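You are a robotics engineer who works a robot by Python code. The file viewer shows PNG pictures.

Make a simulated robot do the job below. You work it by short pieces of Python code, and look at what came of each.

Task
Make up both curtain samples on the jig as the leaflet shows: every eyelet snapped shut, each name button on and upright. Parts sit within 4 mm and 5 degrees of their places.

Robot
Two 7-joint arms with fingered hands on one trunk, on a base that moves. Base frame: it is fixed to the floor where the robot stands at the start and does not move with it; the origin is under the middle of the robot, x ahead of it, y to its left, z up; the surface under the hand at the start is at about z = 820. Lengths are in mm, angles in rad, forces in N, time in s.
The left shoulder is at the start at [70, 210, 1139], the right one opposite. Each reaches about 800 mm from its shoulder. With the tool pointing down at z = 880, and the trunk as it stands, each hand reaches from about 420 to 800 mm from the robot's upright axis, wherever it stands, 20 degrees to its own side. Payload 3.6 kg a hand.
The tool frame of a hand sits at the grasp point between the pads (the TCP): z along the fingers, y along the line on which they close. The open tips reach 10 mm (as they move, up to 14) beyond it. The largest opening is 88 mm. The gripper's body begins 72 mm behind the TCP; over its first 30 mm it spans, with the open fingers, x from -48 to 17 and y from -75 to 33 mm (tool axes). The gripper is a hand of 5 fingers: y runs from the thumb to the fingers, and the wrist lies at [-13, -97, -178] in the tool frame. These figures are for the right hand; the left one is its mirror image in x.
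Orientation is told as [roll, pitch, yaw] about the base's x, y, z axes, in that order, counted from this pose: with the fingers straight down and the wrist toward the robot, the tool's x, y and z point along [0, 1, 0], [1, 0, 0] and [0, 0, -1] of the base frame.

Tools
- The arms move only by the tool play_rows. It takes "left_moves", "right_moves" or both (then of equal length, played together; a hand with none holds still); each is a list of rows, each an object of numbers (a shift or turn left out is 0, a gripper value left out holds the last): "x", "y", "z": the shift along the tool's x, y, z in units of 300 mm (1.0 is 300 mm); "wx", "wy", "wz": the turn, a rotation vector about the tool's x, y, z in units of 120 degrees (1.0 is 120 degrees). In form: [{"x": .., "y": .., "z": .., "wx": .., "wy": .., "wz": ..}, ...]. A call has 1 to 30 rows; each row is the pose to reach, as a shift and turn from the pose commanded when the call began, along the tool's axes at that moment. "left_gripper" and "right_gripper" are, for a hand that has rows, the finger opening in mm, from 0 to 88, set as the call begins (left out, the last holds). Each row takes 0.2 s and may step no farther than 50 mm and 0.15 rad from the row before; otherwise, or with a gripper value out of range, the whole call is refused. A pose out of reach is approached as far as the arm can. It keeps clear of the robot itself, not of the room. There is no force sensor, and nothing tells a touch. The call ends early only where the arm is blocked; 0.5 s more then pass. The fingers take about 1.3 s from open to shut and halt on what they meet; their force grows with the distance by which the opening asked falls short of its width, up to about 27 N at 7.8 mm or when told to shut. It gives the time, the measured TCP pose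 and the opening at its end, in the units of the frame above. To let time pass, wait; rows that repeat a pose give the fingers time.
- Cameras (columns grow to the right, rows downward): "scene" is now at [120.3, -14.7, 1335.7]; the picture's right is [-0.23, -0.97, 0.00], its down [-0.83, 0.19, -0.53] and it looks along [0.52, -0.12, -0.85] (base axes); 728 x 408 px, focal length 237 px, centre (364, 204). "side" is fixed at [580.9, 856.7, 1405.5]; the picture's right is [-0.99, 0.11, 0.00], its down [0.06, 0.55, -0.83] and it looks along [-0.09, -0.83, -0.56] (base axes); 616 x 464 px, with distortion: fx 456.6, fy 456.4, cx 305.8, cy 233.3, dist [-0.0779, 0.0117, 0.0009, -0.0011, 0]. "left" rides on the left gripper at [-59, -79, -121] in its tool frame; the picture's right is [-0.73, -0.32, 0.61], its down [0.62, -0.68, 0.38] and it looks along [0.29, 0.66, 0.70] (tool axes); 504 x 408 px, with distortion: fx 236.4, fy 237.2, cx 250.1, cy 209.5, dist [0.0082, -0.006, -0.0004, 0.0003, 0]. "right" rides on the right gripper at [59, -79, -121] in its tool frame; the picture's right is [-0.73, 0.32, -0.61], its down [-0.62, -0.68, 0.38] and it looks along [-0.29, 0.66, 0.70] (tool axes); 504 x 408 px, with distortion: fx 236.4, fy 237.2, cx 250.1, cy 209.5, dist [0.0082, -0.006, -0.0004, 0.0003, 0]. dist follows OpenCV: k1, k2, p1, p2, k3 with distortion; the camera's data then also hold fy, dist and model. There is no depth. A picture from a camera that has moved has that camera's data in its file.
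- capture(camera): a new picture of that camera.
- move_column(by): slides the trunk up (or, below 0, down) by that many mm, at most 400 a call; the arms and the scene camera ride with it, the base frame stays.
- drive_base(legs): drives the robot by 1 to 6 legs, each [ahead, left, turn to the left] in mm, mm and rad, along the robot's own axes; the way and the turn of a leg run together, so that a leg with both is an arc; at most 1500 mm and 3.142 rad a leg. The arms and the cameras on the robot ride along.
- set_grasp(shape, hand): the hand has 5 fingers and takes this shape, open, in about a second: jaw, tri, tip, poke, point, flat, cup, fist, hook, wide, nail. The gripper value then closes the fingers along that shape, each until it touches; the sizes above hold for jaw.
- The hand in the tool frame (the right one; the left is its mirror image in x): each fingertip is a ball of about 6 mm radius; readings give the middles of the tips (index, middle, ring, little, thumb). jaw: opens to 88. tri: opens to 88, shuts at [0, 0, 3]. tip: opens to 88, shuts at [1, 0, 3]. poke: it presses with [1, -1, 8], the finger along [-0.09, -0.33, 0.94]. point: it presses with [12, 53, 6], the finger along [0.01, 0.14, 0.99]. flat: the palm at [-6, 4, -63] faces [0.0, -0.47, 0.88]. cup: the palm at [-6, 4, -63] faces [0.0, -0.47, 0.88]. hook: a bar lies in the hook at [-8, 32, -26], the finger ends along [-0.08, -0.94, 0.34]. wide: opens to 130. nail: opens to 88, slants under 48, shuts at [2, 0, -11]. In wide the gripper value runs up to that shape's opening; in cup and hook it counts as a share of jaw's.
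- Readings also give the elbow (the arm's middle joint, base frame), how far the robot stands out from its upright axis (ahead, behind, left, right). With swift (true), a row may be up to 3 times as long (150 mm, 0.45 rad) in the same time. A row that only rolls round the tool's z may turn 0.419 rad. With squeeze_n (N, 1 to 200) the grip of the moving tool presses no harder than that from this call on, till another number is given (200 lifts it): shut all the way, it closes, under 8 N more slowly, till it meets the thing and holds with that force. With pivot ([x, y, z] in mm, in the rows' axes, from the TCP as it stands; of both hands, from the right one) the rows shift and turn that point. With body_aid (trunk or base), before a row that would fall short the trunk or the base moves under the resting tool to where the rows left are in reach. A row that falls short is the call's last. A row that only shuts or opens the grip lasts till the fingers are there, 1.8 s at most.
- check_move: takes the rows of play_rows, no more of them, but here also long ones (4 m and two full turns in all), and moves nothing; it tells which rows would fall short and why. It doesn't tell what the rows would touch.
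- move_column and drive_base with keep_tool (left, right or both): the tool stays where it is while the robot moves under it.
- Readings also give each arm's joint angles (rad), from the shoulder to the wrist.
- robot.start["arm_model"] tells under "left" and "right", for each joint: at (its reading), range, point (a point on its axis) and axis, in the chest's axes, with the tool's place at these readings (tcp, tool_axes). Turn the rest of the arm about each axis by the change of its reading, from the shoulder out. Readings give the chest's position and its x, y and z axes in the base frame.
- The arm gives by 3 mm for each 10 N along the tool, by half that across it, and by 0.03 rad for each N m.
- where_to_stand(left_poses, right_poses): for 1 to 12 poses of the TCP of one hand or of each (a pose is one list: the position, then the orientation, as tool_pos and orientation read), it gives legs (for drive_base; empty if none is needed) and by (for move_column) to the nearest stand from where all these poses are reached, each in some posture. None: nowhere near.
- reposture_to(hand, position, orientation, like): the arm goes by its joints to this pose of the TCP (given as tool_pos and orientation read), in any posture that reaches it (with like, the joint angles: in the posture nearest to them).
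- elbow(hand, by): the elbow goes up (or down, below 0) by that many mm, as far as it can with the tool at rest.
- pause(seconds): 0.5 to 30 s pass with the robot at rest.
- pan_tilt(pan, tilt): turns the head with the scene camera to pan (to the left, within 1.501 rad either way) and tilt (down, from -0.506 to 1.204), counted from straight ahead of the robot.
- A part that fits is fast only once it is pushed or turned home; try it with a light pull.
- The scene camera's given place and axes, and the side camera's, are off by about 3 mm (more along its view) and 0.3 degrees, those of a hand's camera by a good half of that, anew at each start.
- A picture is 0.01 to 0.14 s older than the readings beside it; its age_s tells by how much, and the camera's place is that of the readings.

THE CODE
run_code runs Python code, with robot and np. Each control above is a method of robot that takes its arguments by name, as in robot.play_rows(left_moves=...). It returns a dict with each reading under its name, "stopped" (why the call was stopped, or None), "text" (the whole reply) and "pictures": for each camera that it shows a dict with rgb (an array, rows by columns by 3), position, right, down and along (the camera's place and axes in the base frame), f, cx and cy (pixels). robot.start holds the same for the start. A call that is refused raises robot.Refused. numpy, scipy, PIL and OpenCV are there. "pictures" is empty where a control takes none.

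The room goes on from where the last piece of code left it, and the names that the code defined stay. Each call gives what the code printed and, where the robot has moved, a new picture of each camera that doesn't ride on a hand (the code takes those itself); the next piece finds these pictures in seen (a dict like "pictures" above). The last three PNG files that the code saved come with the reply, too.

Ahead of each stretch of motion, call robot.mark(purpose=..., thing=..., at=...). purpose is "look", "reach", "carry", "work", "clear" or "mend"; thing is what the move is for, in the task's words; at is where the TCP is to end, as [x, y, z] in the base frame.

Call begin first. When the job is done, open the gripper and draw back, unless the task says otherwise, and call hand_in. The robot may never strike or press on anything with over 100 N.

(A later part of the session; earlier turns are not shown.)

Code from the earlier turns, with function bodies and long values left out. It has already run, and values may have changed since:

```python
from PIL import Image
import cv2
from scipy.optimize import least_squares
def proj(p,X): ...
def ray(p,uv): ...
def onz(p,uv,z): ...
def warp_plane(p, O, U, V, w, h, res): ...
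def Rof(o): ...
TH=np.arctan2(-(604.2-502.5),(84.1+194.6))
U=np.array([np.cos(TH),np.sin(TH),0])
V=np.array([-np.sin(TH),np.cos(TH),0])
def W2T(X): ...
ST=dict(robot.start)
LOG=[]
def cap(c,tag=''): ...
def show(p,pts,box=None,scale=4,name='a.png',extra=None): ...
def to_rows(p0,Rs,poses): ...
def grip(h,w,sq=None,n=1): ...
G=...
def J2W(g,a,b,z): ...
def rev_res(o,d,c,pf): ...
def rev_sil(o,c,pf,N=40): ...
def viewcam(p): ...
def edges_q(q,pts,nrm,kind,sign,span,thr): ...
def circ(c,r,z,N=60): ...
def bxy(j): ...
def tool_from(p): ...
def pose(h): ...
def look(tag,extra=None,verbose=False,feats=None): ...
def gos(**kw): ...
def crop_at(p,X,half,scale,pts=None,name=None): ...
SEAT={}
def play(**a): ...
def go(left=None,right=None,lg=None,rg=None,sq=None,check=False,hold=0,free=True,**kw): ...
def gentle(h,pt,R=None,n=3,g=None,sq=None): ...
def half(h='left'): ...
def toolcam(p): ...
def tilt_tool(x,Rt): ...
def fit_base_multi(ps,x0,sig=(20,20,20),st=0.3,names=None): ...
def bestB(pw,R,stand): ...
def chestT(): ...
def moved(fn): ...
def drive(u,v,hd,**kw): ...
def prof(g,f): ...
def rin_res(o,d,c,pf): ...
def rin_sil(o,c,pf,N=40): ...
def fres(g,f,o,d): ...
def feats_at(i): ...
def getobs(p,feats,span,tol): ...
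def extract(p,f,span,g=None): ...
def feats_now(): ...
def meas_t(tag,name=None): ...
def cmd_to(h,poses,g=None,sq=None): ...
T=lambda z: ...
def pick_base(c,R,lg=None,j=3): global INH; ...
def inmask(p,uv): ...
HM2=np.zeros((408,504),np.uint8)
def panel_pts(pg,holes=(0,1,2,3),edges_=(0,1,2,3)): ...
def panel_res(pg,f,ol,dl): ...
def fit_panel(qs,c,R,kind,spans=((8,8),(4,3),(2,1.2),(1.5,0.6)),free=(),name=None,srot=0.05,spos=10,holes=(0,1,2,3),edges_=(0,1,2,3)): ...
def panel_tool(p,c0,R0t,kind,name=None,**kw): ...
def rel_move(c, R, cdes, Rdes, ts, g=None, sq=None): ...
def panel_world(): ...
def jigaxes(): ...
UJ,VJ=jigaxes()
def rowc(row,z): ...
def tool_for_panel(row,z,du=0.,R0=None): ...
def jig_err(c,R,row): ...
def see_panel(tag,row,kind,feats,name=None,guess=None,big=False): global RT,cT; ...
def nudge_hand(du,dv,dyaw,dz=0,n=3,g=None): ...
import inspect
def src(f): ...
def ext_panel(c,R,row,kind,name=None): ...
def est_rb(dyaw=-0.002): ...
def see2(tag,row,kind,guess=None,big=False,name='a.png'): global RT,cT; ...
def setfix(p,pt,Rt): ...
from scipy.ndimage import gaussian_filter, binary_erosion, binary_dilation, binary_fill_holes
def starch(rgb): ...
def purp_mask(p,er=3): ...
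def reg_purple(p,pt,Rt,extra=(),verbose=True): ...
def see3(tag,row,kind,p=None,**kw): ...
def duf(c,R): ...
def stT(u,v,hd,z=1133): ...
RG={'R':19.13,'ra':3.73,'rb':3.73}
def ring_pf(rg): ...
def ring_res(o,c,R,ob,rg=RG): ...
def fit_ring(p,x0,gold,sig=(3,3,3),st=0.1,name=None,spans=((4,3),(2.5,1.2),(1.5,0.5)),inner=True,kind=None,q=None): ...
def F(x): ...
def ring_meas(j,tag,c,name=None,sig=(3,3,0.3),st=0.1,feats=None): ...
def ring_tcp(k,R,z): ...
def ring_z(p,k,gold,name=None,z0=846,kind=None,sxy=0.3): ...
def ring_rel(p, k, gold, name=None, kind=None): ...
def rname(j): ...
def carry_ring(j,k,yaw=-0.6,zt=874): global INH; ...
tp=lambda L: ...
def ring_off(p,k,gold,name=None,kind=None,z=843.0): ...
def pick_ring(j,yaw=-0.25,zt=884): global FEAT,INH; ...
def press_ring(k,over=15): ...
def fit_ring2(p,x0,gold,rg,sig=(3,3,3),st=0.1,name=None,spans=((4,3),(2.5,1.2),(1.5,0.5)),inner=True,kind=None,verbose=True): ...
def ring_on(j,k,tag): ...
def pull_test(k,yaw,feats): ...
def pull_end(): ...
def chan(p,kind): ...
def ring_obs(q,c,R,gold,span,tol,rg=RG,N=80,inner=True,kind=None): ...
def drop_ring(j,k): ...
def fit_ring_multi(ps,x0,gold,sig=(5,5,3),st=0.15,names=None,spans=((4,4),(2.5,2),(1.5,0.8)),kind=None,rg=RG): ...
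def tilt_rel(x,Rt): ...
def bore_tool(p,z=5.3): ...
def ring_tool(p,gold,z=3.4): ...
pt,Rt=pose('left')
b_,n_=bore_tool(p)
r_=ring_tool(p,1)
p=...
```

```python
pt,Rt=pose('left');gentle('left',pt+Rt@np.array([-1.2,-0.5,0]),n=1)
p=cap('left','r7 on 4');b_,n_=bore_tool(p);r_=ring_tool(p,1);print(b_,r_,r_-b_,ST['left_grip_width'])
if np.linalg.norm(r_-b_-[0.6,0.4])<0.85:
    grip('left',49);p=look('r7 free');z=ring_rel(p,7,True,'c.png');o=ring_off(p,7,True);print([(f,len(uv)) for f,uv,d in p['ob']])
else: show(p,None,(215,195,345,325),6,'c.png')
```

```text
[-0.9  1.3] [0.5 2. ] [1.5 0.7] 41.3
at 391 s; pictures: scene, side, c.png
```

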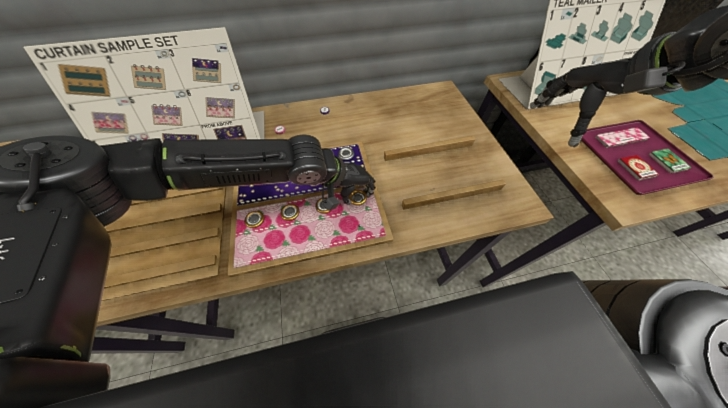

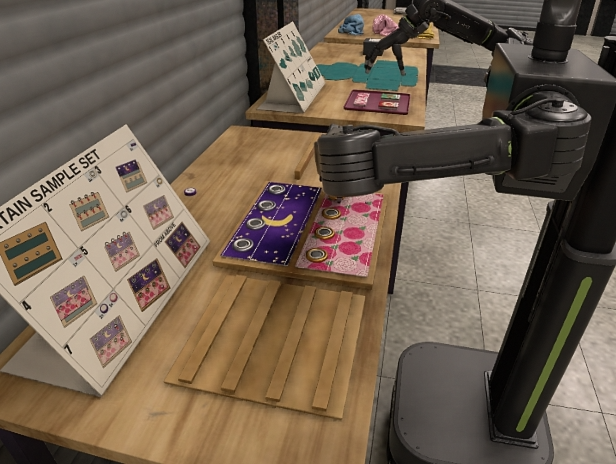

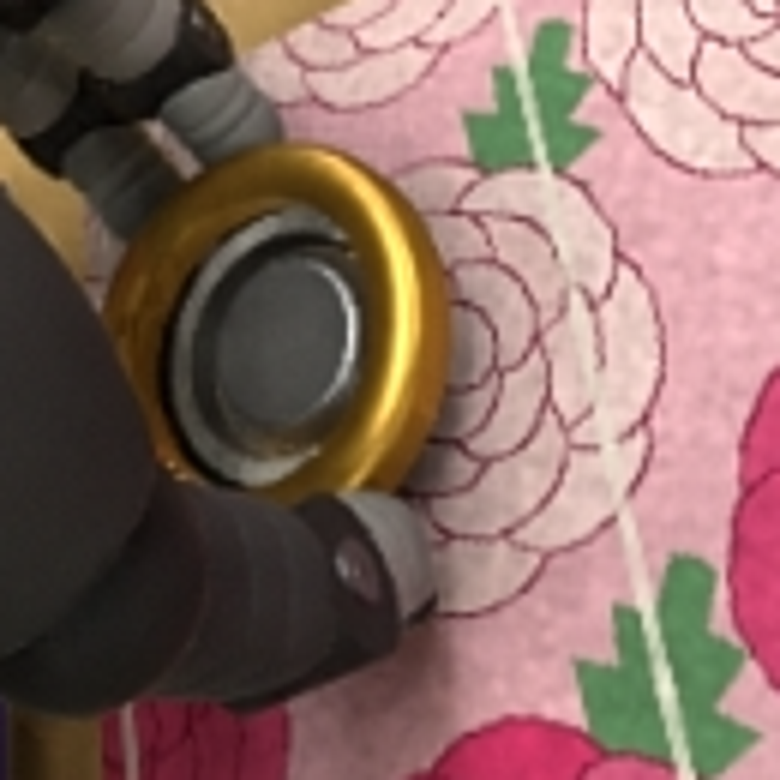

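```python
grip('left',49);p=look('r7 free');z=ring_rel(p,7,True,'c.png');o=ring_off(p,7,True);print([(f,len(uv)) for f,uv,d in p['ob']])
```

```text
[235 r7 free] nf=1 tool [ 386.7 -131.9  851.1] rpy [    6.    -2. -1605.] vs reading [2.3 0.4 1.7] vs aim [1.5 1.4 1. ] w 48.9
  r7 free: barrel [-0. -0.] dr 0.01 n 90 ring z 842.64 n 50 rms 0.23
  r7 free: ring off barrel [0.2 0.5] n 55 rms 0.22
[(('bore', 4), 40)]
at 393 s; pictures: scene, side, c.png
```

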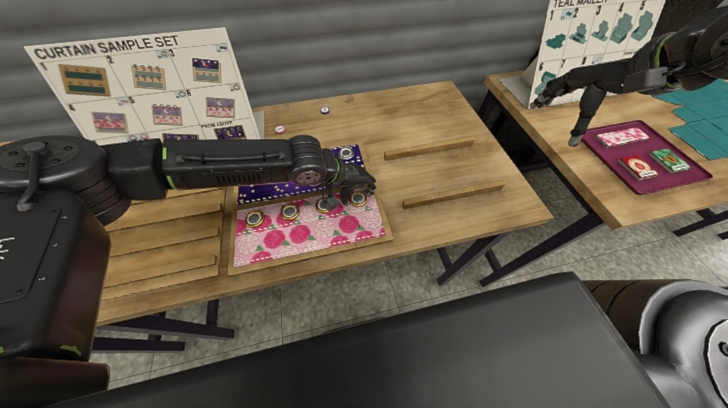

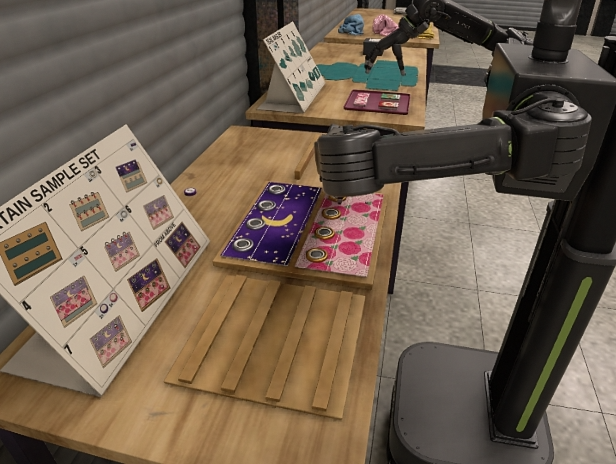

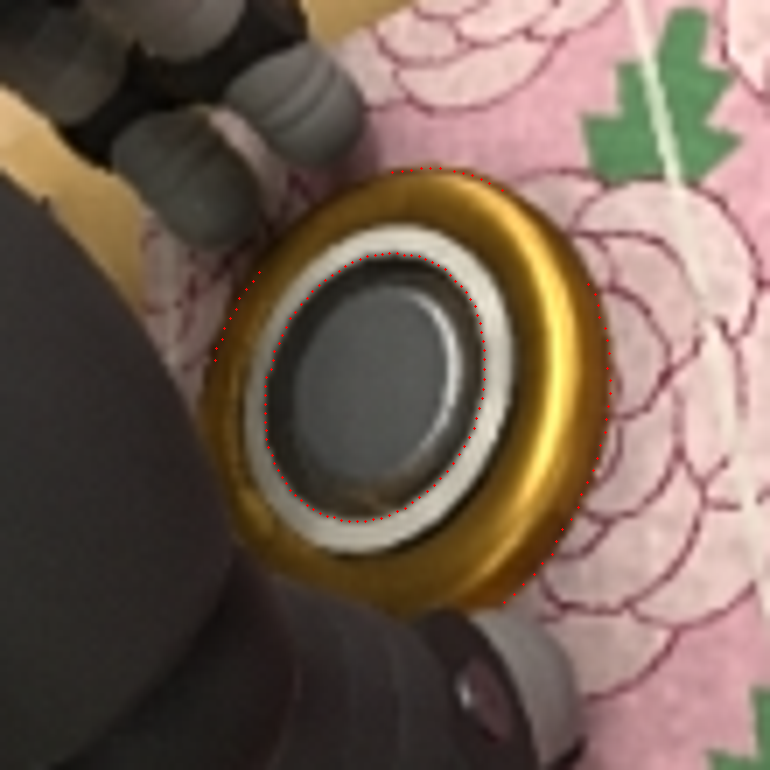

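```python
press_ring(7)
```

```text
[236 prepress 7] nf=1 tool [ 385.8 -133.4  858.8] rpy [    4.     1. -1605.] vs reading [1.5 0.8 1.5] vs aim [-0.2  0.2 -1.7] w 23.9
  barrel in tool [ 0.2 -0.  12.8] tips [[-6.6, 19.2, 3.8], [8.3, 19.2, 2.7], [-0.1, -19.4, 2.8]]
[237 press 7] nf=1 tool [ 385.4 -134.1  857.2] rpy [    8.     1. -1602.] vs reading [ 1.4 -0.6  1.8] vs aim [-0.6 -0.4 -3.3] w 30.6
  chest gave [-2.7  3.5  0.4] tips [[-7.6, 19.2, 3.4], [6.8, 19.1, 2.6], [1.2, -21.3, 2.2]]
  press 7: ring off barrel [-0.1  0.1] n 61 rms 0.30
at 397 s; pictures: scene, side, a.png
```

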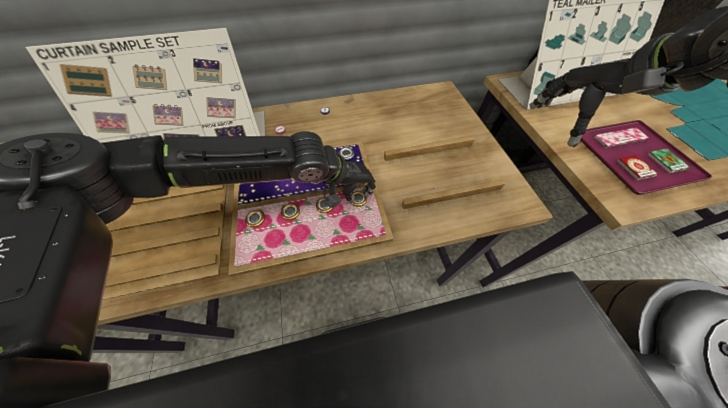

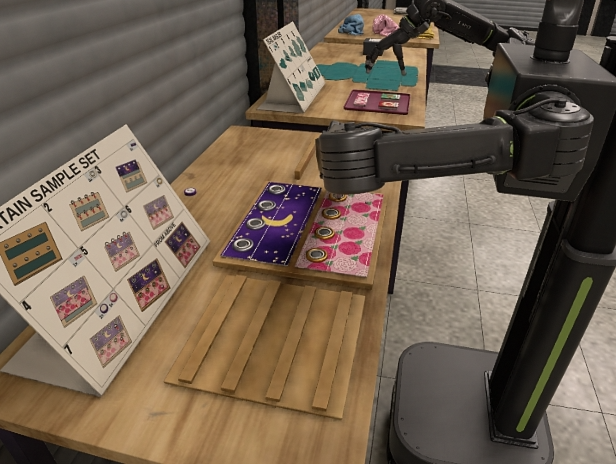

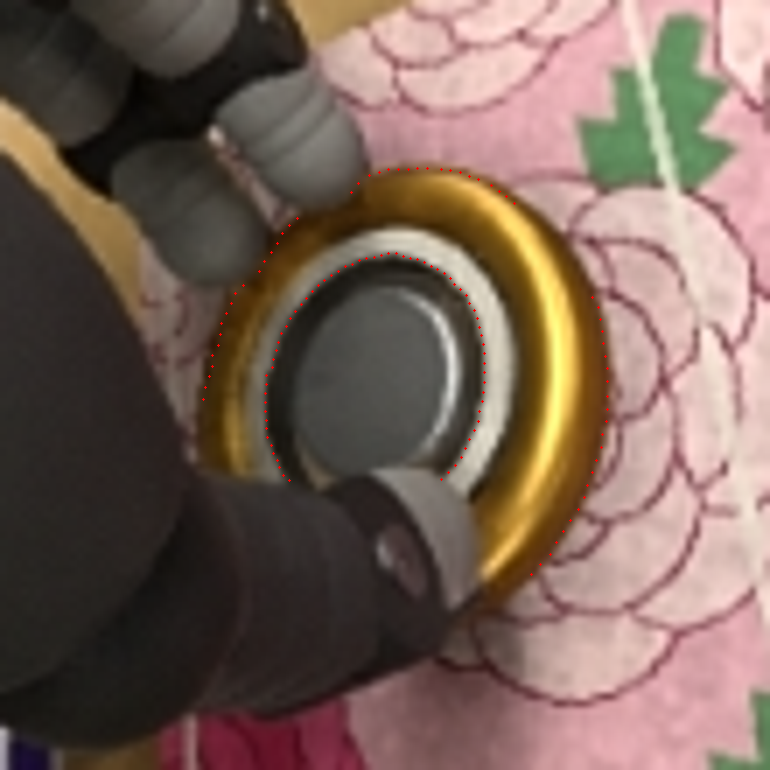

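```python
s_=inspect.getsource(pull_test).replace("(2,4.2,5.5)","(2,3.8,4.8)").replace("m[0]-40,m[1]-40,m[0]+40,m[1]+40","m[0]-45,m[1]-45,m[0]+45,m[1]+45");exec(s_)
p1,p2,sd=pull_test(6,-0.65,(5,6,7))
Image.fromarray(np.hstack([p1['rgb'],p2['rgb']])).save('b.png')
```

```text
[238 pull 6 high] nf=3 tool [413.5 -54.3 876.2] rpy [   -5.    -1. -1004.] vs reading [1.2 1.  2.9] vs aim [-0.3 -1.5  0.2] w 78.9
[239 pull 6 down] nf=3 tool [414.3 -52.3 839.5] rpy [   2.    6. -995.] vs reading [-0.1  1.6  2.6] vs aim [0.4 0.5 0.7] w 48.7
[-0.7  0.2 -1.5]
[240 pull 6 shut] nf=3 tool [414.4 -52.2 839.6] rpy [   2.    6. -995.] vs reading [-0.1  1.6  2.5] vs aim [0.5 0.6 0.8] w 40.3
left t=405.3 pos [413.7 -52.3 840.9] T [406.6  92.7 840.9] ori [0.005, 0.005, -0.995] w 40.0 tips [[-0.7, 25.9, -10.1], [6.4, -3.4, -47.9], [-1.5, -25.7, -11.6]] err [-0.1  0.5  2.1]
at 405 s; pictures: scene, side, a.png, b.png
```

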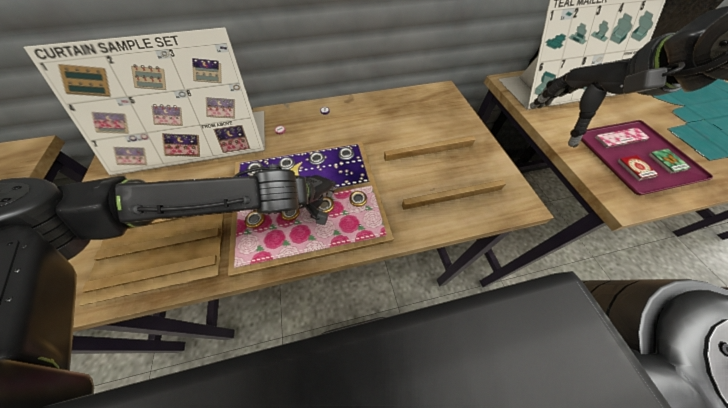

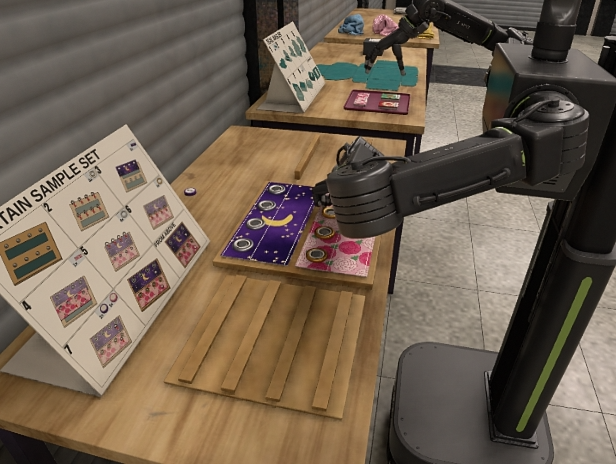

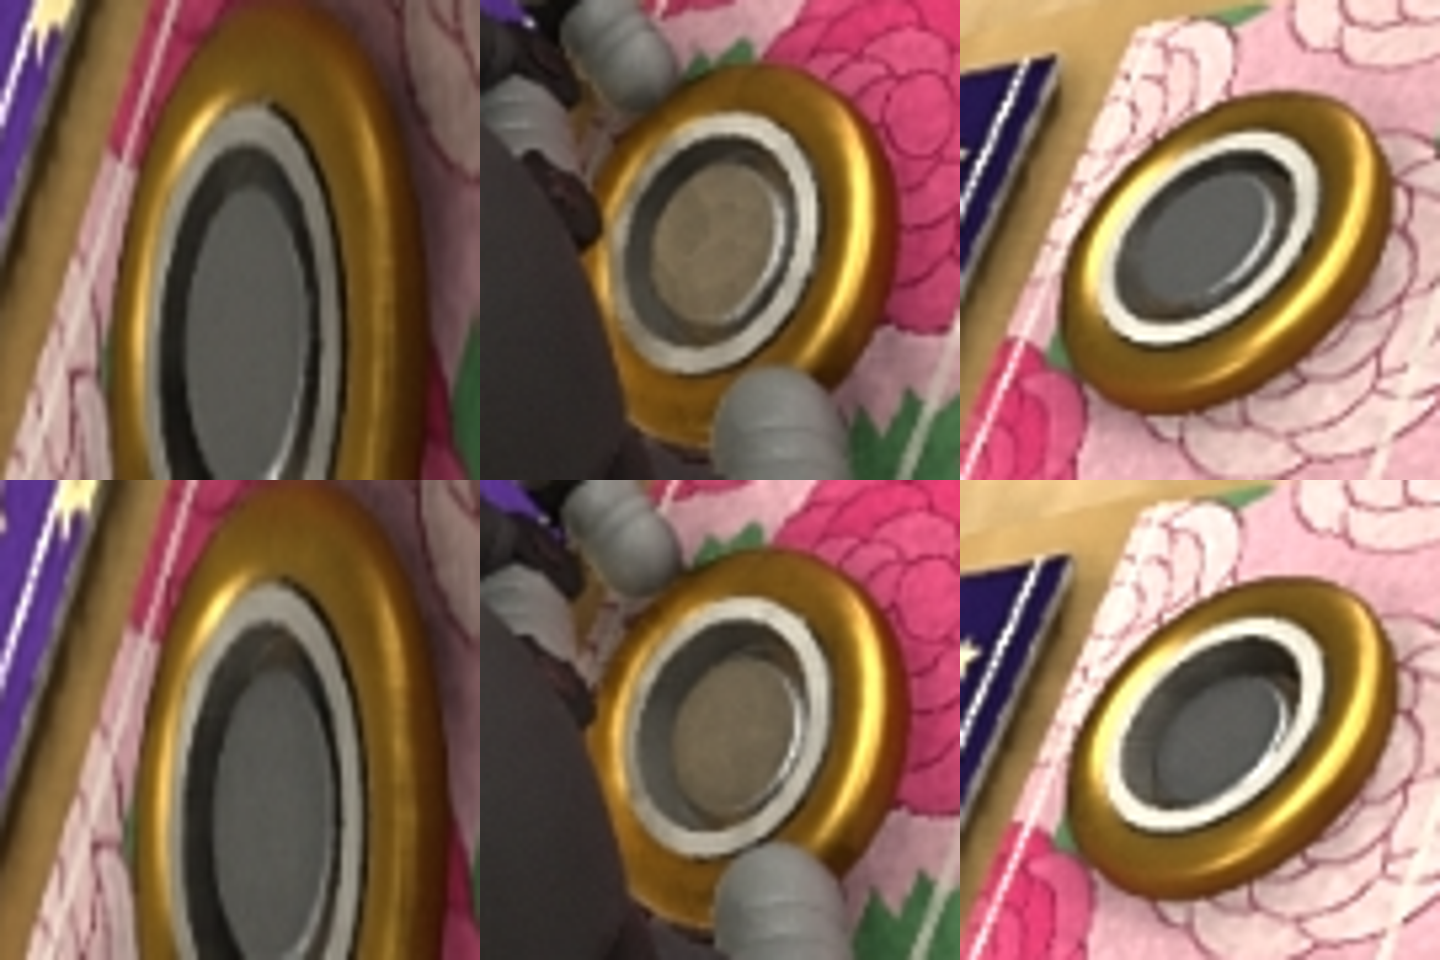

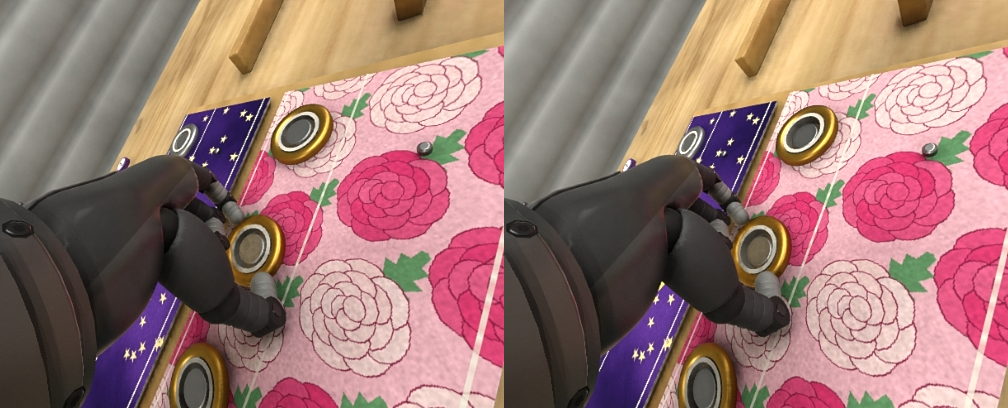

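```python
pt,Rt=pose('left');play(left_moves=to_rows(pt,Rt,[(pt-[0,0,dz],Rt) for dz in (2.2,4.2,5.1)]))
robot.mark(purpose='clear',thing='snapped eyelet',at=(pt+[0,0,35]).tolist())
grip('left',48);half();p0,R0_=pose('left');gos(left=[(np.r_[p0[:2],878],R0_)],vmax=20,acc=6,vstart=4,vend=6)
p=look('pink after pull')
Image.fromarray(np.vstack([np.hstack([cv2.resize(show(l,None,(m[0]-40,m[1]-40,m[0]+40,m[1]+40),6,None),(480,480)) for m in [proj(viewcam(l),np.r_[bxy(SEAT[kk]),845])[0] for kk in (6,7)]]) for l in (LOG[238],p)])).save('d.png')
BT={'pink':np.array([745,-68,829.]),'purple':np.array([755,-230,829.])}
def views(X,maxd=420,cam='left'):
    out=[]
    for i,l in enumerate(LOG):
        if l['cam']==cam and 'fix' in l:
            q=viewcam(l);m=proj(q,X)[0];d=X-q['position'];n=np.linalg.norm(d)
            if d@np.array(q['along'])>0.5*n and 15<m[0]<489 and 15<m[1]<393 and not HM2[int(m[1]),int(m[0])] and n<maxd: out.append((round(n/ (abs(d[2])/n)**0.5),i,round(n)))
    return sorted(out)
for k,X in BT.items(): print(k,views(X)[:16])
```

```text
[243 pink after pull] nf=5 tool [413.7 -52.  878.7] rpy [   3.    6. -996.] vs reading [ 1.1 -0.3  1.9] vs aim [-0.5 -0.8  0.7] w 48.0
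pink [(427, 150, 305), (427, 151, 305), (429, 156, 310), (430, 142, 300), (432, 146, 302), (432, 147, 302), (433, 27, 296), (433, 149, 302), (433, 152, 301), (436, 143, 299), (436, 144, 299), (439, 155, 297), (441, 29, 288), (442, 153, 293), (442, 154, 294), (444, 28, 289)]
purple [(598, 159, 375), (602, 162, 378), (606, 160, 374), (606, 161, 374), (608, 163, 378), (613, 44, 378), (627, 46, 376), (628, 45, 376), (642, 183, 377), (644, 184, 378), (671, 156, 418), (675, 150, 414), (675, 151, 414), (686, 142, 410), (688, 146, 412), (688, 147, 412)]
at 409 s; pictures: scene, side, d.png
```

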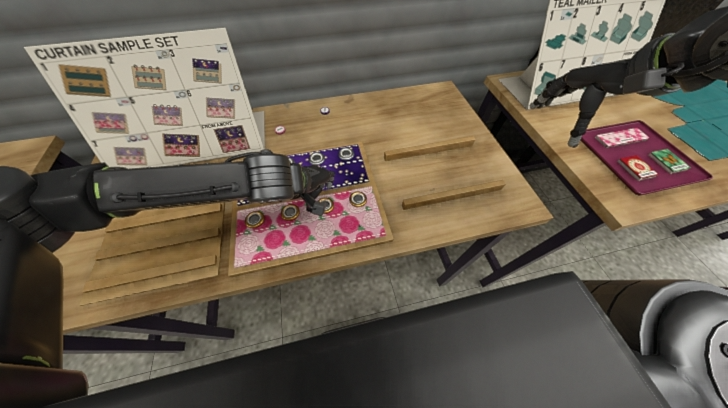

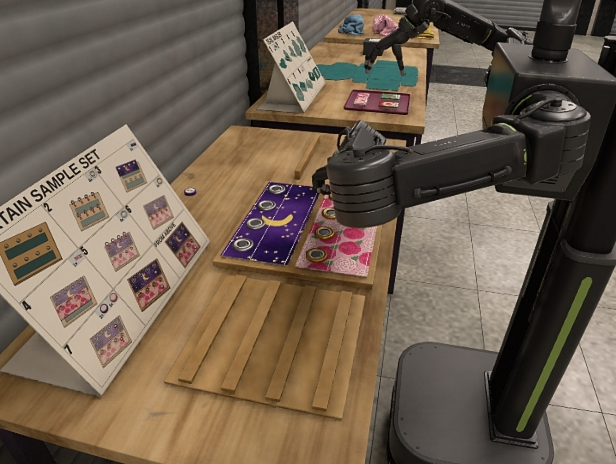

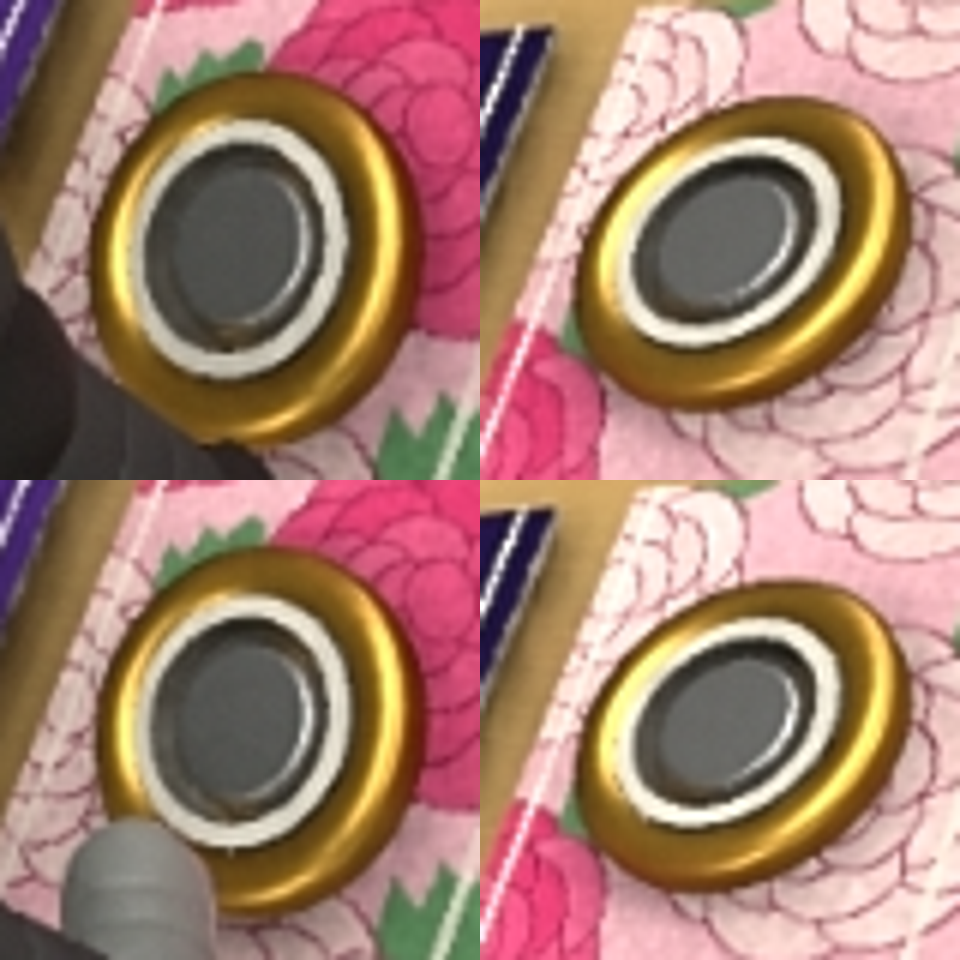

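```python
def label_c(p,X,rad=16):
    q=viewcam(p);m=proj(q,X)[0];d=np.linalg.norm(X-q['position']);r=int(max(8,rad*1.6*q['f']/d*1.2));x0,y0=int(m[0])-r,int(m[1])-r
    if x0<0 or y0<0 or x0+2*r>=p['rgb'].shape[1] or y0+2*r>=p['rgb'].shape[0]: return None
    a=cv2.resize(p['rgb'][y0:y0+2*r,x0:x0+2*r],None,fx=5,fy=5,interpolation=cv2.INTER_CUBIC).astype(float)
    w=(a.min(2)>0.72*np.percentile(a.min(2),99.5))&(a.max(2)-a.min(2)<45)
    w=cv2.morphologyEx(w.astype(np.uint8),cv2.MORPH_CLOSE,np.ones((13,13),np.uint8));n,lab,st,cen=cv2.connectedComponentsWithStats(binary_fill_holes(w).astype(np.uint8))
    if n<2: return None
    k=1+np.argmin([np.linalg.norm(cen[i]-r*5)+(1e3 if st[i,4]<300 else 0) for i in range(1,n)]);pts=cv2.findContours((lab==k).astype(np.uint8),cv2.RETR_EXTERNAL,cv2.CHAIN_APPROX_NONE)[0][0][:,0]
    h=cv2.convexHull(pts);M=cv2.moments(h);return (np.array([M['m10'],M['m01']])/M['m00']+0.5)/5-0.5+[x0,y0]
for k in BT:
    for it in range(2):
        ob=[(i,label_c(LOG[i],BT[k])) for _,i,_ in views(BT[k],520)];ob=[(i,m) for i,m in ob if m is not None]
        s=least_squares(lambda X:np.concatenate([proj(viewcam(LOG[i]),X)[0]-m for i,m in ob]),BT[k],loss='cauchy',f_scale=0.5);BT[k]=s.x
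    print(k,len(ob),s.x,W2T(s.x),np.median(np.abs(s.fun)))
def rect(p,X,half=20,res=12):
    return warp_plane(viewcam(p),X+U*half+V*half,-V,-U,2*half,2*half,res)
rows=[]
for k in BT:
    vs=[i for _,i,_ in views(BT[k],520)][:14];ims=[]
    for i in vs:
        m=label_c(LOG[i],BT[k])
        if m is None: continue
        X=onz(viewcam(LOG[i]),m[None],BT[k][2])[0];ims.append(rect(LOG[i],X).astype(float))
    rows.append(np.hstack([ims[0],ims[min(6,len(ims)-1)],np.mean(ims,0)]))
Image.fromarray(np.vstack(rows).clip(0,255).astype(np.uint8)).save('a.png')
```

```text
pink 31 [755.9 -71.8 828. ] [734.8 191.6 828. ] 0.2352903429832054
purple 33 [ 760.3 -234.7  830. ] [794.7  40.1 830. ] 0.2687653730001216
at 409 s; pictures: a.png
```

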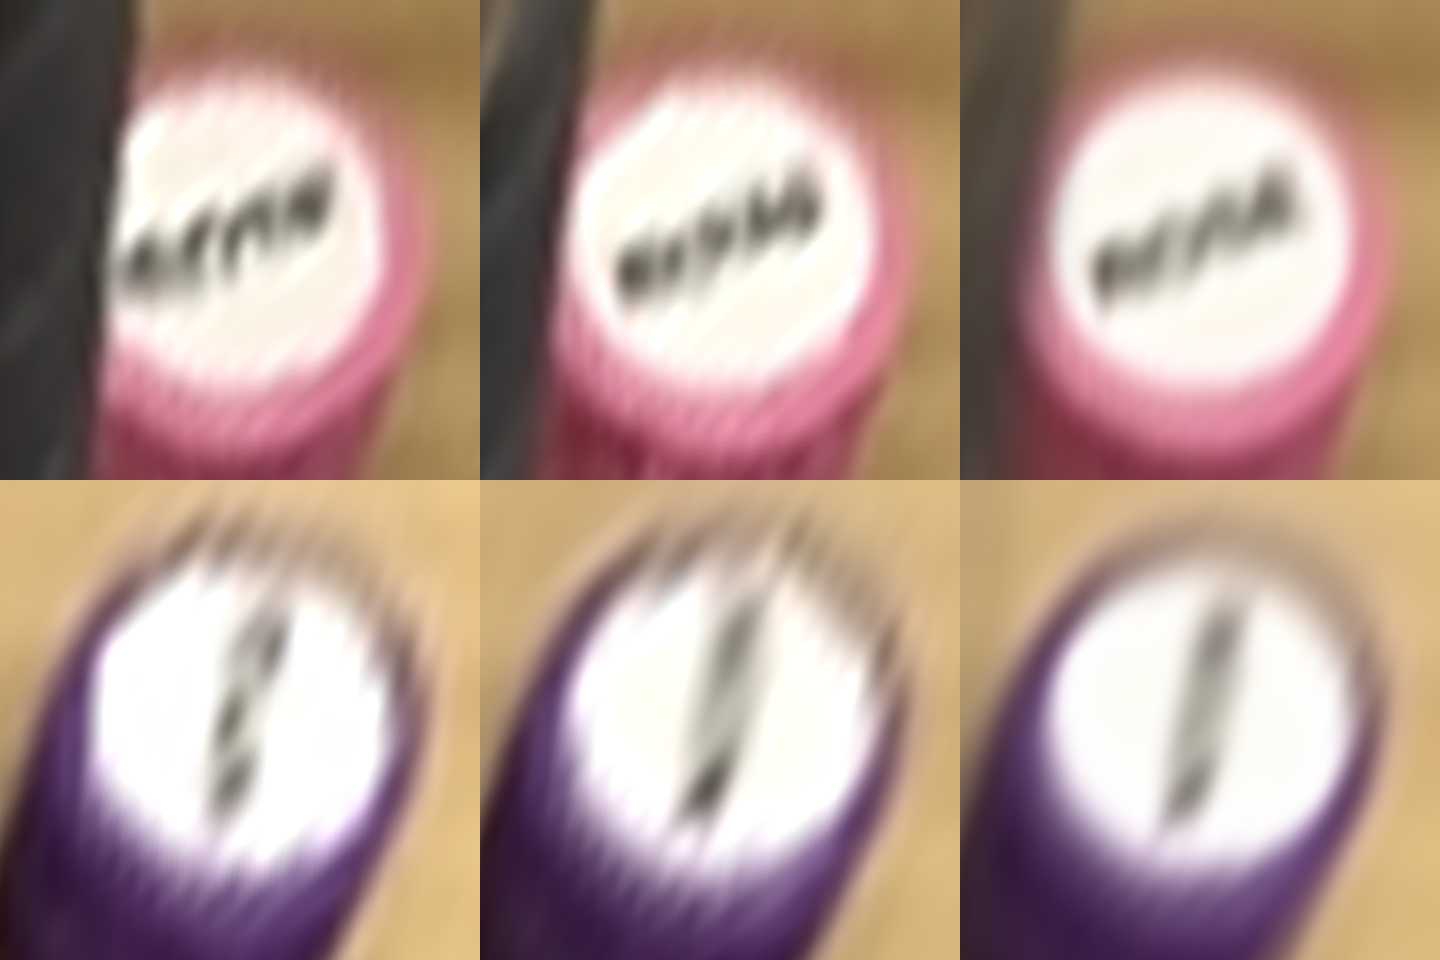

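```python
ST_={'purple':J2W(G,-72,-118,843),'pink':J2W(G,-G['row']-72,-118,843)}
for k,X in ST_.items():
    vs=[v for v in views(X,330) if v[1]>=(186 if k=='purple' else 200) or (k=='purple' and v[1]>=176)];print(k,W2T(X),vs[:14])
    ims=[cv2.resize(crop_at(LOG[i],X,20,8),(320,320)) for _,i,_ in vs[:8]]
    while len(ims)<8: ims.append(ims[-1]*0)
    Image.fromarray(np.vstack([np.hstack(ims[:4]),np.hstack(ims[4:])])).save('a.png' if k=='purple' else 'b.png')
import time;t0=time.time()
for stn in [(-30,80,0),(20,60,0),(60,0,0),(60,-100,0),(100,-100,0),(60,-60,0.3),(60,100,-0.4),(20,-150,0),(100,-200,0.2)]:
    s=stT(*stn,z=1140);print(stn)
    for nm,X in (('purple btn',BT['purple']),('pink btn',BT['pink']),('purple stud',ST_['purple']),('pink stud',ST_['pink'])):
        print('   %-12s'%nm,[bestB(np.r_[X[:2],X[2]-8],Rof([0,0,TH+yw]),s) for yw in (0.5,0.1,-0.3,-0.7,-1.1,-1.5)])
    if time.time()-t0>100: break
```

```text
purple [495.9  17.1 843. ] [(133, 177, 132), (133, 178, 132), (133, 179, 131), (138, 176, 136), (138, 181, 137), (139, 180, 138), (297, 183, 217), (299, 184, 218), (299, 187, 238), (300, 182, 239), (327, 238, 254), (329, 243, 256), (331, 239, 234), (331, 240, 234)]
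pink [335.6  16.2 843. ] [(133, 214, 131), (133, 215, 131), (133, 223, 132), (135, 213, 134), (142, 231, 137), (142, 232, 137), (142, 235, 137), (146, 237, 142), (148, 230, 143), (148, 236, 144), (157, 239, 142), (158, 240, 142), (179, 207, 161), (180, 206, 161)]
(-30, 80, 0)
   purple btn   [-1, -1, -1, -1, -1, -1]
   pink btn     [-1, -1, -1, -1, -1, -1]
   purple stud  [0.2, 0.34, 0.48, 0.64, 0.72, 0.67]
   pink stud    [0.08, 0.18, 0.28, 0.35, 0.4, 0.52]
(20, 60, 0)
   purple btn   [-1, -1, -1, -1, -1, -1]
   pink btn     [0.47, 0.64, 0.71, 0.37, -1, -1]
   purple stud  [0.21, 0.3, 0.4, 0.58, 0.72, 0.74]
   pink stud    [0.04, 0.12, 0.2, 0.17, 0.21, 0.31]
(60, 0, 0)
   purple btn   [-1, -1, -1, -1, -1, -1]
   pink btn     [0.44, 0.63, 0.76, 0.75, 0.43, -1]
   purple stud  [0.19, 0.22, 0.35, 0.42, 0.51, 0.66]
   pink stud    [-1, 0.01, -1, -1, -1, 0.09]
(60, -100, 0)
   purple btn   [-1, 0.55, 0.44, -1, -1, -1]
   pink btn     [0.52, 0.69, 0.8, 0.64, -1, -1]
   purple stud  [0.13, 0.21, 0.26, 0.33, 0.45, 0.61]
   pink stud    [-1, -1, -1, -1, -1, 0.03]
(100, -100, 0)
   purple btn   [0.44, 0.62, 0.75, 0.72, -1, -1]
   pink btn     [0.47, 0.65, 0.8, 0.75, 0.43, -1]
   purple stud  [0.08, 0.13, 0.13, 0.19, 0.3, 0.45]
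   pink stud    [-1, -1, -1, -1, -1, -1]
(60, -60, 0.3)
   purple btn   [-1, -1, -1, -1, -1, -1]
   pink btn     [0.3, 0.43, -1, -1, -1, -1]
   purple stud  [0.25, 0.34, 0.47, 0.61, 0.72, 0.66]
   pink stud    [0.05, 0.07, 0.02, 0.05, 0.13, 0.26]
(60, 100, -0.4)
   purple btn   [0.34, 0.49, 0.68, 0.79, 0.54, -1]
   pink btn     [0.28, 0.45, 0.68, 0.83, 0.76, 0.46]
   purple stud  [0.14, 0.14, 0.2, 0.28, 0.33, 0.45]
   pink stud    [-1, -1, 0.03, -1, -1, 0.0]
(20, -150, 0)
   purple btn   [-1, -1, -1, -1, -1, -1]
   pink btn     [0.62, 0.66, -1, -1, -1, -1]
   purple stud  [0.15, 0.29, 0.39, 0.48, 0.63, 0.62]
   pink stud    [-1, -1, -1, -1, 0.05, 0.18]
(100, -200, 0.2)
   purple btn   [0.41, 0.53, -1, -1, -1, -1]
   pink btn     [0.6, 0.76, 0.69, -1, -1, -1]
   purple stud  [0.14, 0.23, 0.27, 0.37, 0.51, 0.6]
   pink stud    [-1, -1, -1, -1, -1, 0.1]
at 409 s; pictures: a.png, b.png
```

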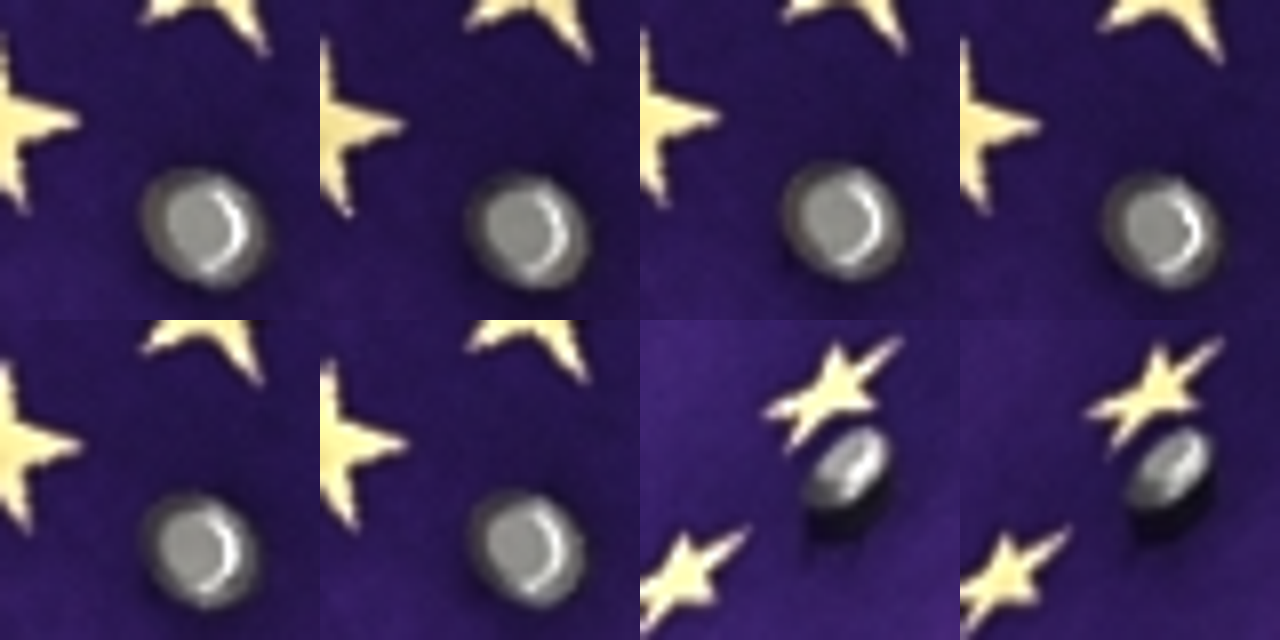

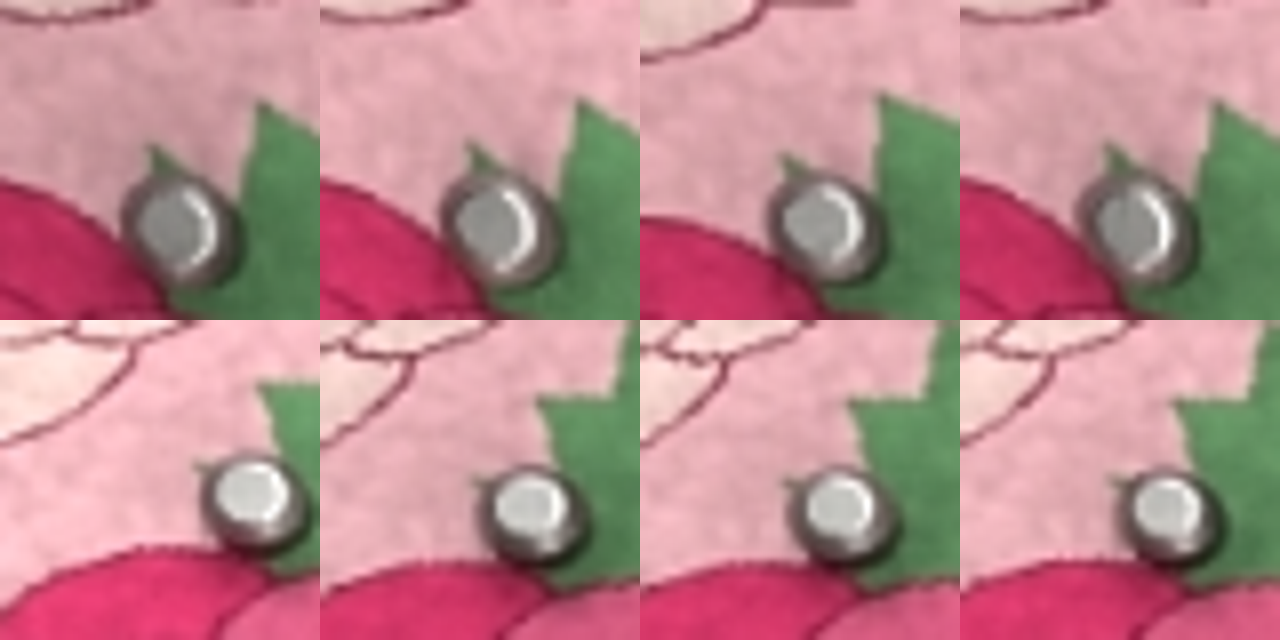

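```python
def stud_obs(p,c,H,span,r0=3.35,r1=2.3,ch=1.1,kind='sat'):
    q=viewcam(p);pf=np.array([[r0,840.7],[r0,840.7+H-ch],[r1,840.7+H]]);pts,n=rev_sil(q['position'],c,pf,32);uv=edges_q(q,pts,n,kind,1,span,3);return q,uv
STUD={}
for k,ids,c0 in (('purple',[176,177,178,179,180,181,182,183,184,187,238,243,239],None),('pink',[213,214,215,223,230,232,235,236,237,239,240,206,207,208,243,238],None)):
    x=np.r_[ST_[k][:2]+(U*-3.5+V*-0.5)[:2],4.5,3.35]
    for span in (3,2,1.2):
        obs=[]
        for i in ids:
            q,uv=stud_obs(LOG[i],x[:2],x[2],span,x[3])
            if len(uv)>8: obs.append((q['position'],ray(q,uv),i,uv))
        def F(x):
            pf=np.array([[x[3],840.7],[x[3],840.7+x[2]-1.1],[x[3]-1.05,840.7+x[2]]]);return np.concatenate([rev_res(o,d,x[:2],pf) for o,d,_,_ in obs])/0.25
        s=least_squares(F,x,loss='cauchy');x=s.x
    STUD[k]=x[:2];d=np.r_[x[:2],0]-rowc(0 if k=='purple' else 1,0);print(k,x,W2T(np.r_[x[:2],0]),'panel a,b',-d@VJ,d@UJ,len(obs),np.median(np.abs(s.fun))*0.25)
    Image.fromarray(np.hstack([cv2.resize(crop_at(LOG[i],np.r_[x[:2],843],14,12,uv),(330,330)) for o,d,i,uv in obs[::3][:5]])).save('a.png' if k=='purple' else 'b.png')
t0=time.time();zb=818;zs=840
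Pb=np.r_[BT['purple'][:2],zb];Ps=np.r_[STUD['purple'],zs];Kb=np.r_[BT['pink'][:2],zb];Ks=np.r_[STUD['pink'],zs];Ry=lambda y:Rof([0,0,TH+y])
for stn in [(40,100,-0.4),(60,100,-0.4),(60,60,-0.3),(80,100,-0.3),(80,160,-0.5),(60,160,-0.6),(40,160,-0.5),(100,60,-0.1),(0,80,-0.1),(-10,80,-0.2),(0,140,-0.2),(10,120,-0.1),(20,160,-0.2),(-20,140,-0.4)]:
    s=stT(*stn,z=1110)
    print(stn,'A',bestB(Pb,Ry(0.1),s),bestB(Ps,Ry(-1.3),s),'B',bestB(Pb,Ry(-1.3),s),bestB(Ps,Ry(0.45),s),'pink',bestB(Kb,Ry(-0.7),s),bestB(Ks,Ry(-1.1),s),bestB(Kb,Ry(-1.1),s),bestB(Ks,Ry(-1.5),s))
    if time.time()-t0>100: break
```

```text
purple [ 470.1 -150.7    6.4    2.8] [493.3  19.6   0. ] panel a,b 115.43674340806271 -74.55985528367472 13 0.22612718390150466
pink [317.3 -98.6   2.9   5.1] [331.9  16.2   0. ] panel a,b 118.0321966501342 -75.70665105582503 14 0.29907977435772093
(40, 100, -0.4) A 0.5 0.39 B -1 0.13 pink 0.78 -1 0.7 -1
(60, 100, -0.4) A 0.47 0.33 B -1 0.14 pink 0.75 -1 0.7 -1
(60, 60, -0.3) A 0.51 0.34 B -1 0.15 pink 0.75 -1 0.68 -1
(80, 100, -0.3) A 0.47 0.34 B -1 0.19 pink 0.76 -1 0.73 -1
(80, 160, -0.5) A 0.42 0.31 B 0.61 0.16 pink 0.73 -1 0.75 -1
(60, 160, -0.6) A 0.43 0.29 B 0.59 0.11 pink 0.73 -1 0.76 -1
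(40, 160, -0.5) A 0.49 0.43 B -1 0.14 pink 0.75 0.01 0.72 0.06
(100, 60, -0.1) A 0.49 0.37 B -1 0.22 pink 0.77 -1 0.69 -1
(0, 80, -0.1) A -1 0.72 B -1 0.24 pink 0.52 0.18 -1 0.28
(-10, 80, -0.2) A -1 0.73 B -1 0.21 pink 0.67 0.13 -1 0.23
(0, 140, -0.2) A -1 0.72 B -1 0.21 pink 0.74 0.25 -1 0.34
(10, 120, -0.1) A -1 0.71 B -1 0.18 pink 0.63 0.25 -1 0.34
(20, 160, -0.2) A -1 0.71 B -1 0.18 pink 0.75 0.27 0.57 0.34
(-20, 140, -0.4) A -1 0.69 B -1 0.17 pink 0.75 0.15 0.52 0.23
at 409 s; pictures: a.png, b.png
```

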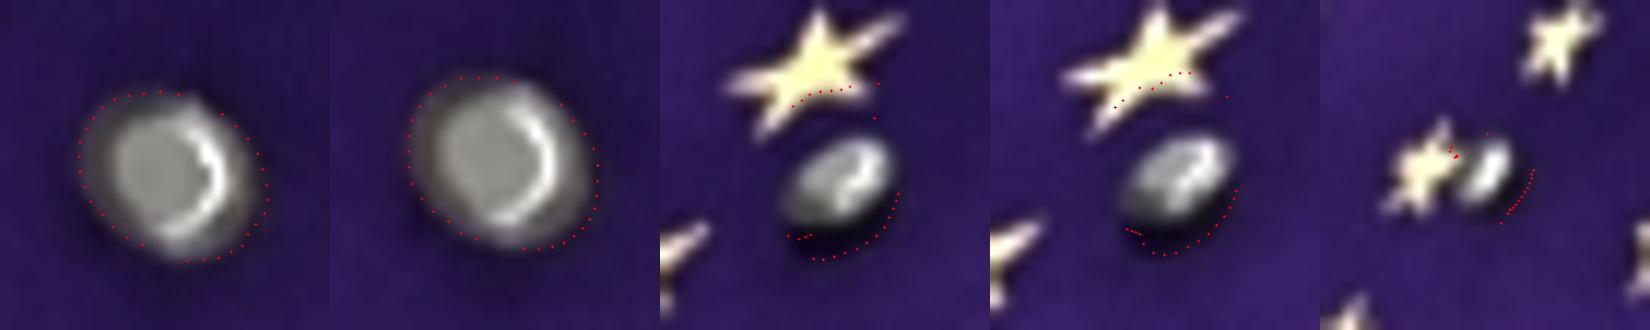

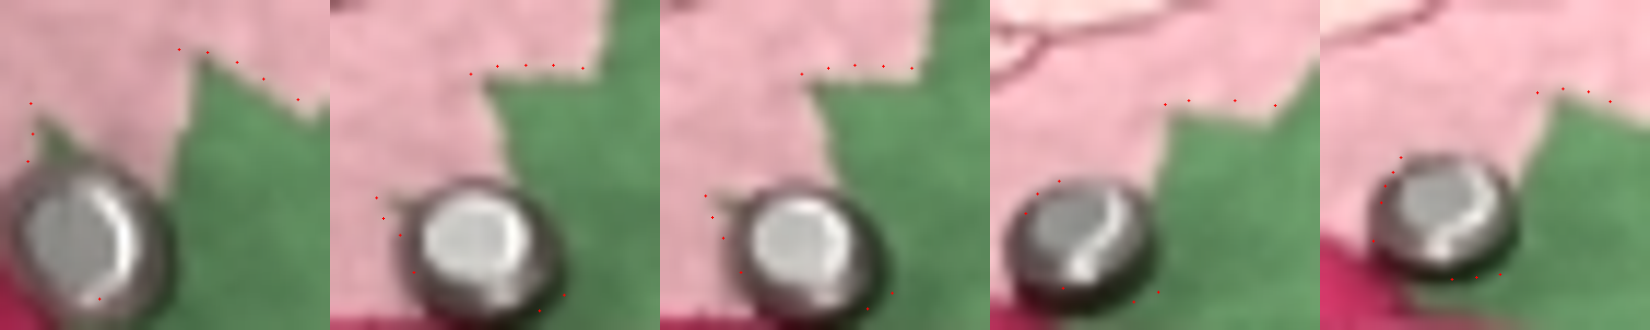

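```python
def stud_top(p,X,r=16):
    q=viewcam(p);m=proj(q,X)[0];x0,y0=int(m[0])-r,int(m[1])-r
    if x0<0 or y0<0 or x0+2*r>=504 or y0+2*r>=408: return None
    a=cv2.resize(p['rgb'][y0:y0+2*r,x0:x0+2*r],None,fx=6,fy=6,interpolation=cv2.INTER_CUBIC).astype(float);g=a[...,1]
    grey=(a.max(2)-a.min(2)<26)&(g>45);n,lab,st,cen=cv2.connectedComponentsWithStats(cv2.morphologyEx(grey.astype(np.uint8),cv2.MORPH_OPEN,np.ones((7,7),np.uint8)))
    if n<2: return None
    k=1+np.argmin([np.linalg.norm(cen[i]-r*6)+(1e3 if st[i,4]<500 else 0) for i in range(1,n)]);M=binary_fill_holes(lab==k);top=M&(g>0.86*np.median(g[binary_erosion(M,iterations=9)] if binary_erosion(M,iterations=9).any() else g[M]))
    top=cv2.morphologyEx(top.astype(np.uint8),cv2.MORPH_OPEN,np.ones((9,9),np.uint8));yy,xx=np.nonzero(top)
    if len(xx)<100: return None
    return (np.array([xx.mean(),yy.mean()])+0.5)/6-0.5+[x0,y0]
for k,ids in (('purple',[176,177,178,179,180,181,182,183,184,187]),('pink',[213,214,215,223,230,232,235,236,237,239,240,206,207,208,243,238])):
    X=ST_[k].copy();X[2]=845
    for it in range(2):
        ob=[(i,stud_top(LOG[i],X)) for i in ids];ob=[(i,m) for i,m in ob if m is not None]
        s=least_squares(lambda X:np.concatenate([proj(viewcam(LOG[i]),X)[0]-m for i,m in ob]),X,loss='cauchy',f_scale=0.5);X=s.x
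    d=X-rowc(0 if k=='purple' else 1,0);print(k,len(ob),X,W2T(X),'a,b',-d@VJ,d@UJ,np.median(np.abs(s.fun)));STUD[k]=X
    print([(i,np.round(W2T(onz(viewcam(LOG[i]),m[None],845.5)[0])[:2],1).tolist()) for i,m in ob])
    Image.fromarray(np.hstack([cv2.resize(crop_at(LOG[i],X,12,14,np.vstack([m,proj(viewcam(LOG[i]),circ(X[:2],2.3,X[2],16)[0]),proj(viewcam(LOG[i]),circ(X[:2],3.5,840.7,16)[0])])),(330,330)) for i,m in ob[::3][:5]])).save('a.png' if k=='purple' else 'b.png')
```

```text
purple 10 [ 469.9 -150.7  843.6] [493.1  19.6 843.6] a,b 115.49187252392763 -74.72012163210468 0.3008965956514942
[(176, [492.8, 19.4]), (177, [492.8, 19.5]), (178, [492.6, 19.6]), (179, [493.0, 19.2]), (180, [492.8, 19.6]), (181, [492.8, 19.7]), (182, [492.5, 22.3]), (183, [492.1, 22.9]), (184, [491.8, 22.9]), (187, [492.0, 22.5])]
pink 16 [320.5 -96.3 845.3] [334.1  19.4 845.3] a,b 114.82901215904322 -73.48976565754658 0.41868844685936324
[(213, [334.2, 19.4]), (214, [334.1, 19.4]), (215, [334.1, 19.4]), (223, [334.3, 19.5]), (230, [332.9, 19.6]), (232, [333.7, 19.3]), (235, [334.0, 19.2]), (236, [333.9, 19.3]), (237, [333.9, 19.3]), (239, [333.1, 19.6]), (240, [333.1, 19.5]), (206, [334.3, 20.5]), (207, [334.1, 20.4]), (208, [334.1, 20.4]), (243, [333.0, 19.5]), (238, [333.1, 19.6])]
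at 409 s; pictures: a.png, b.png
```

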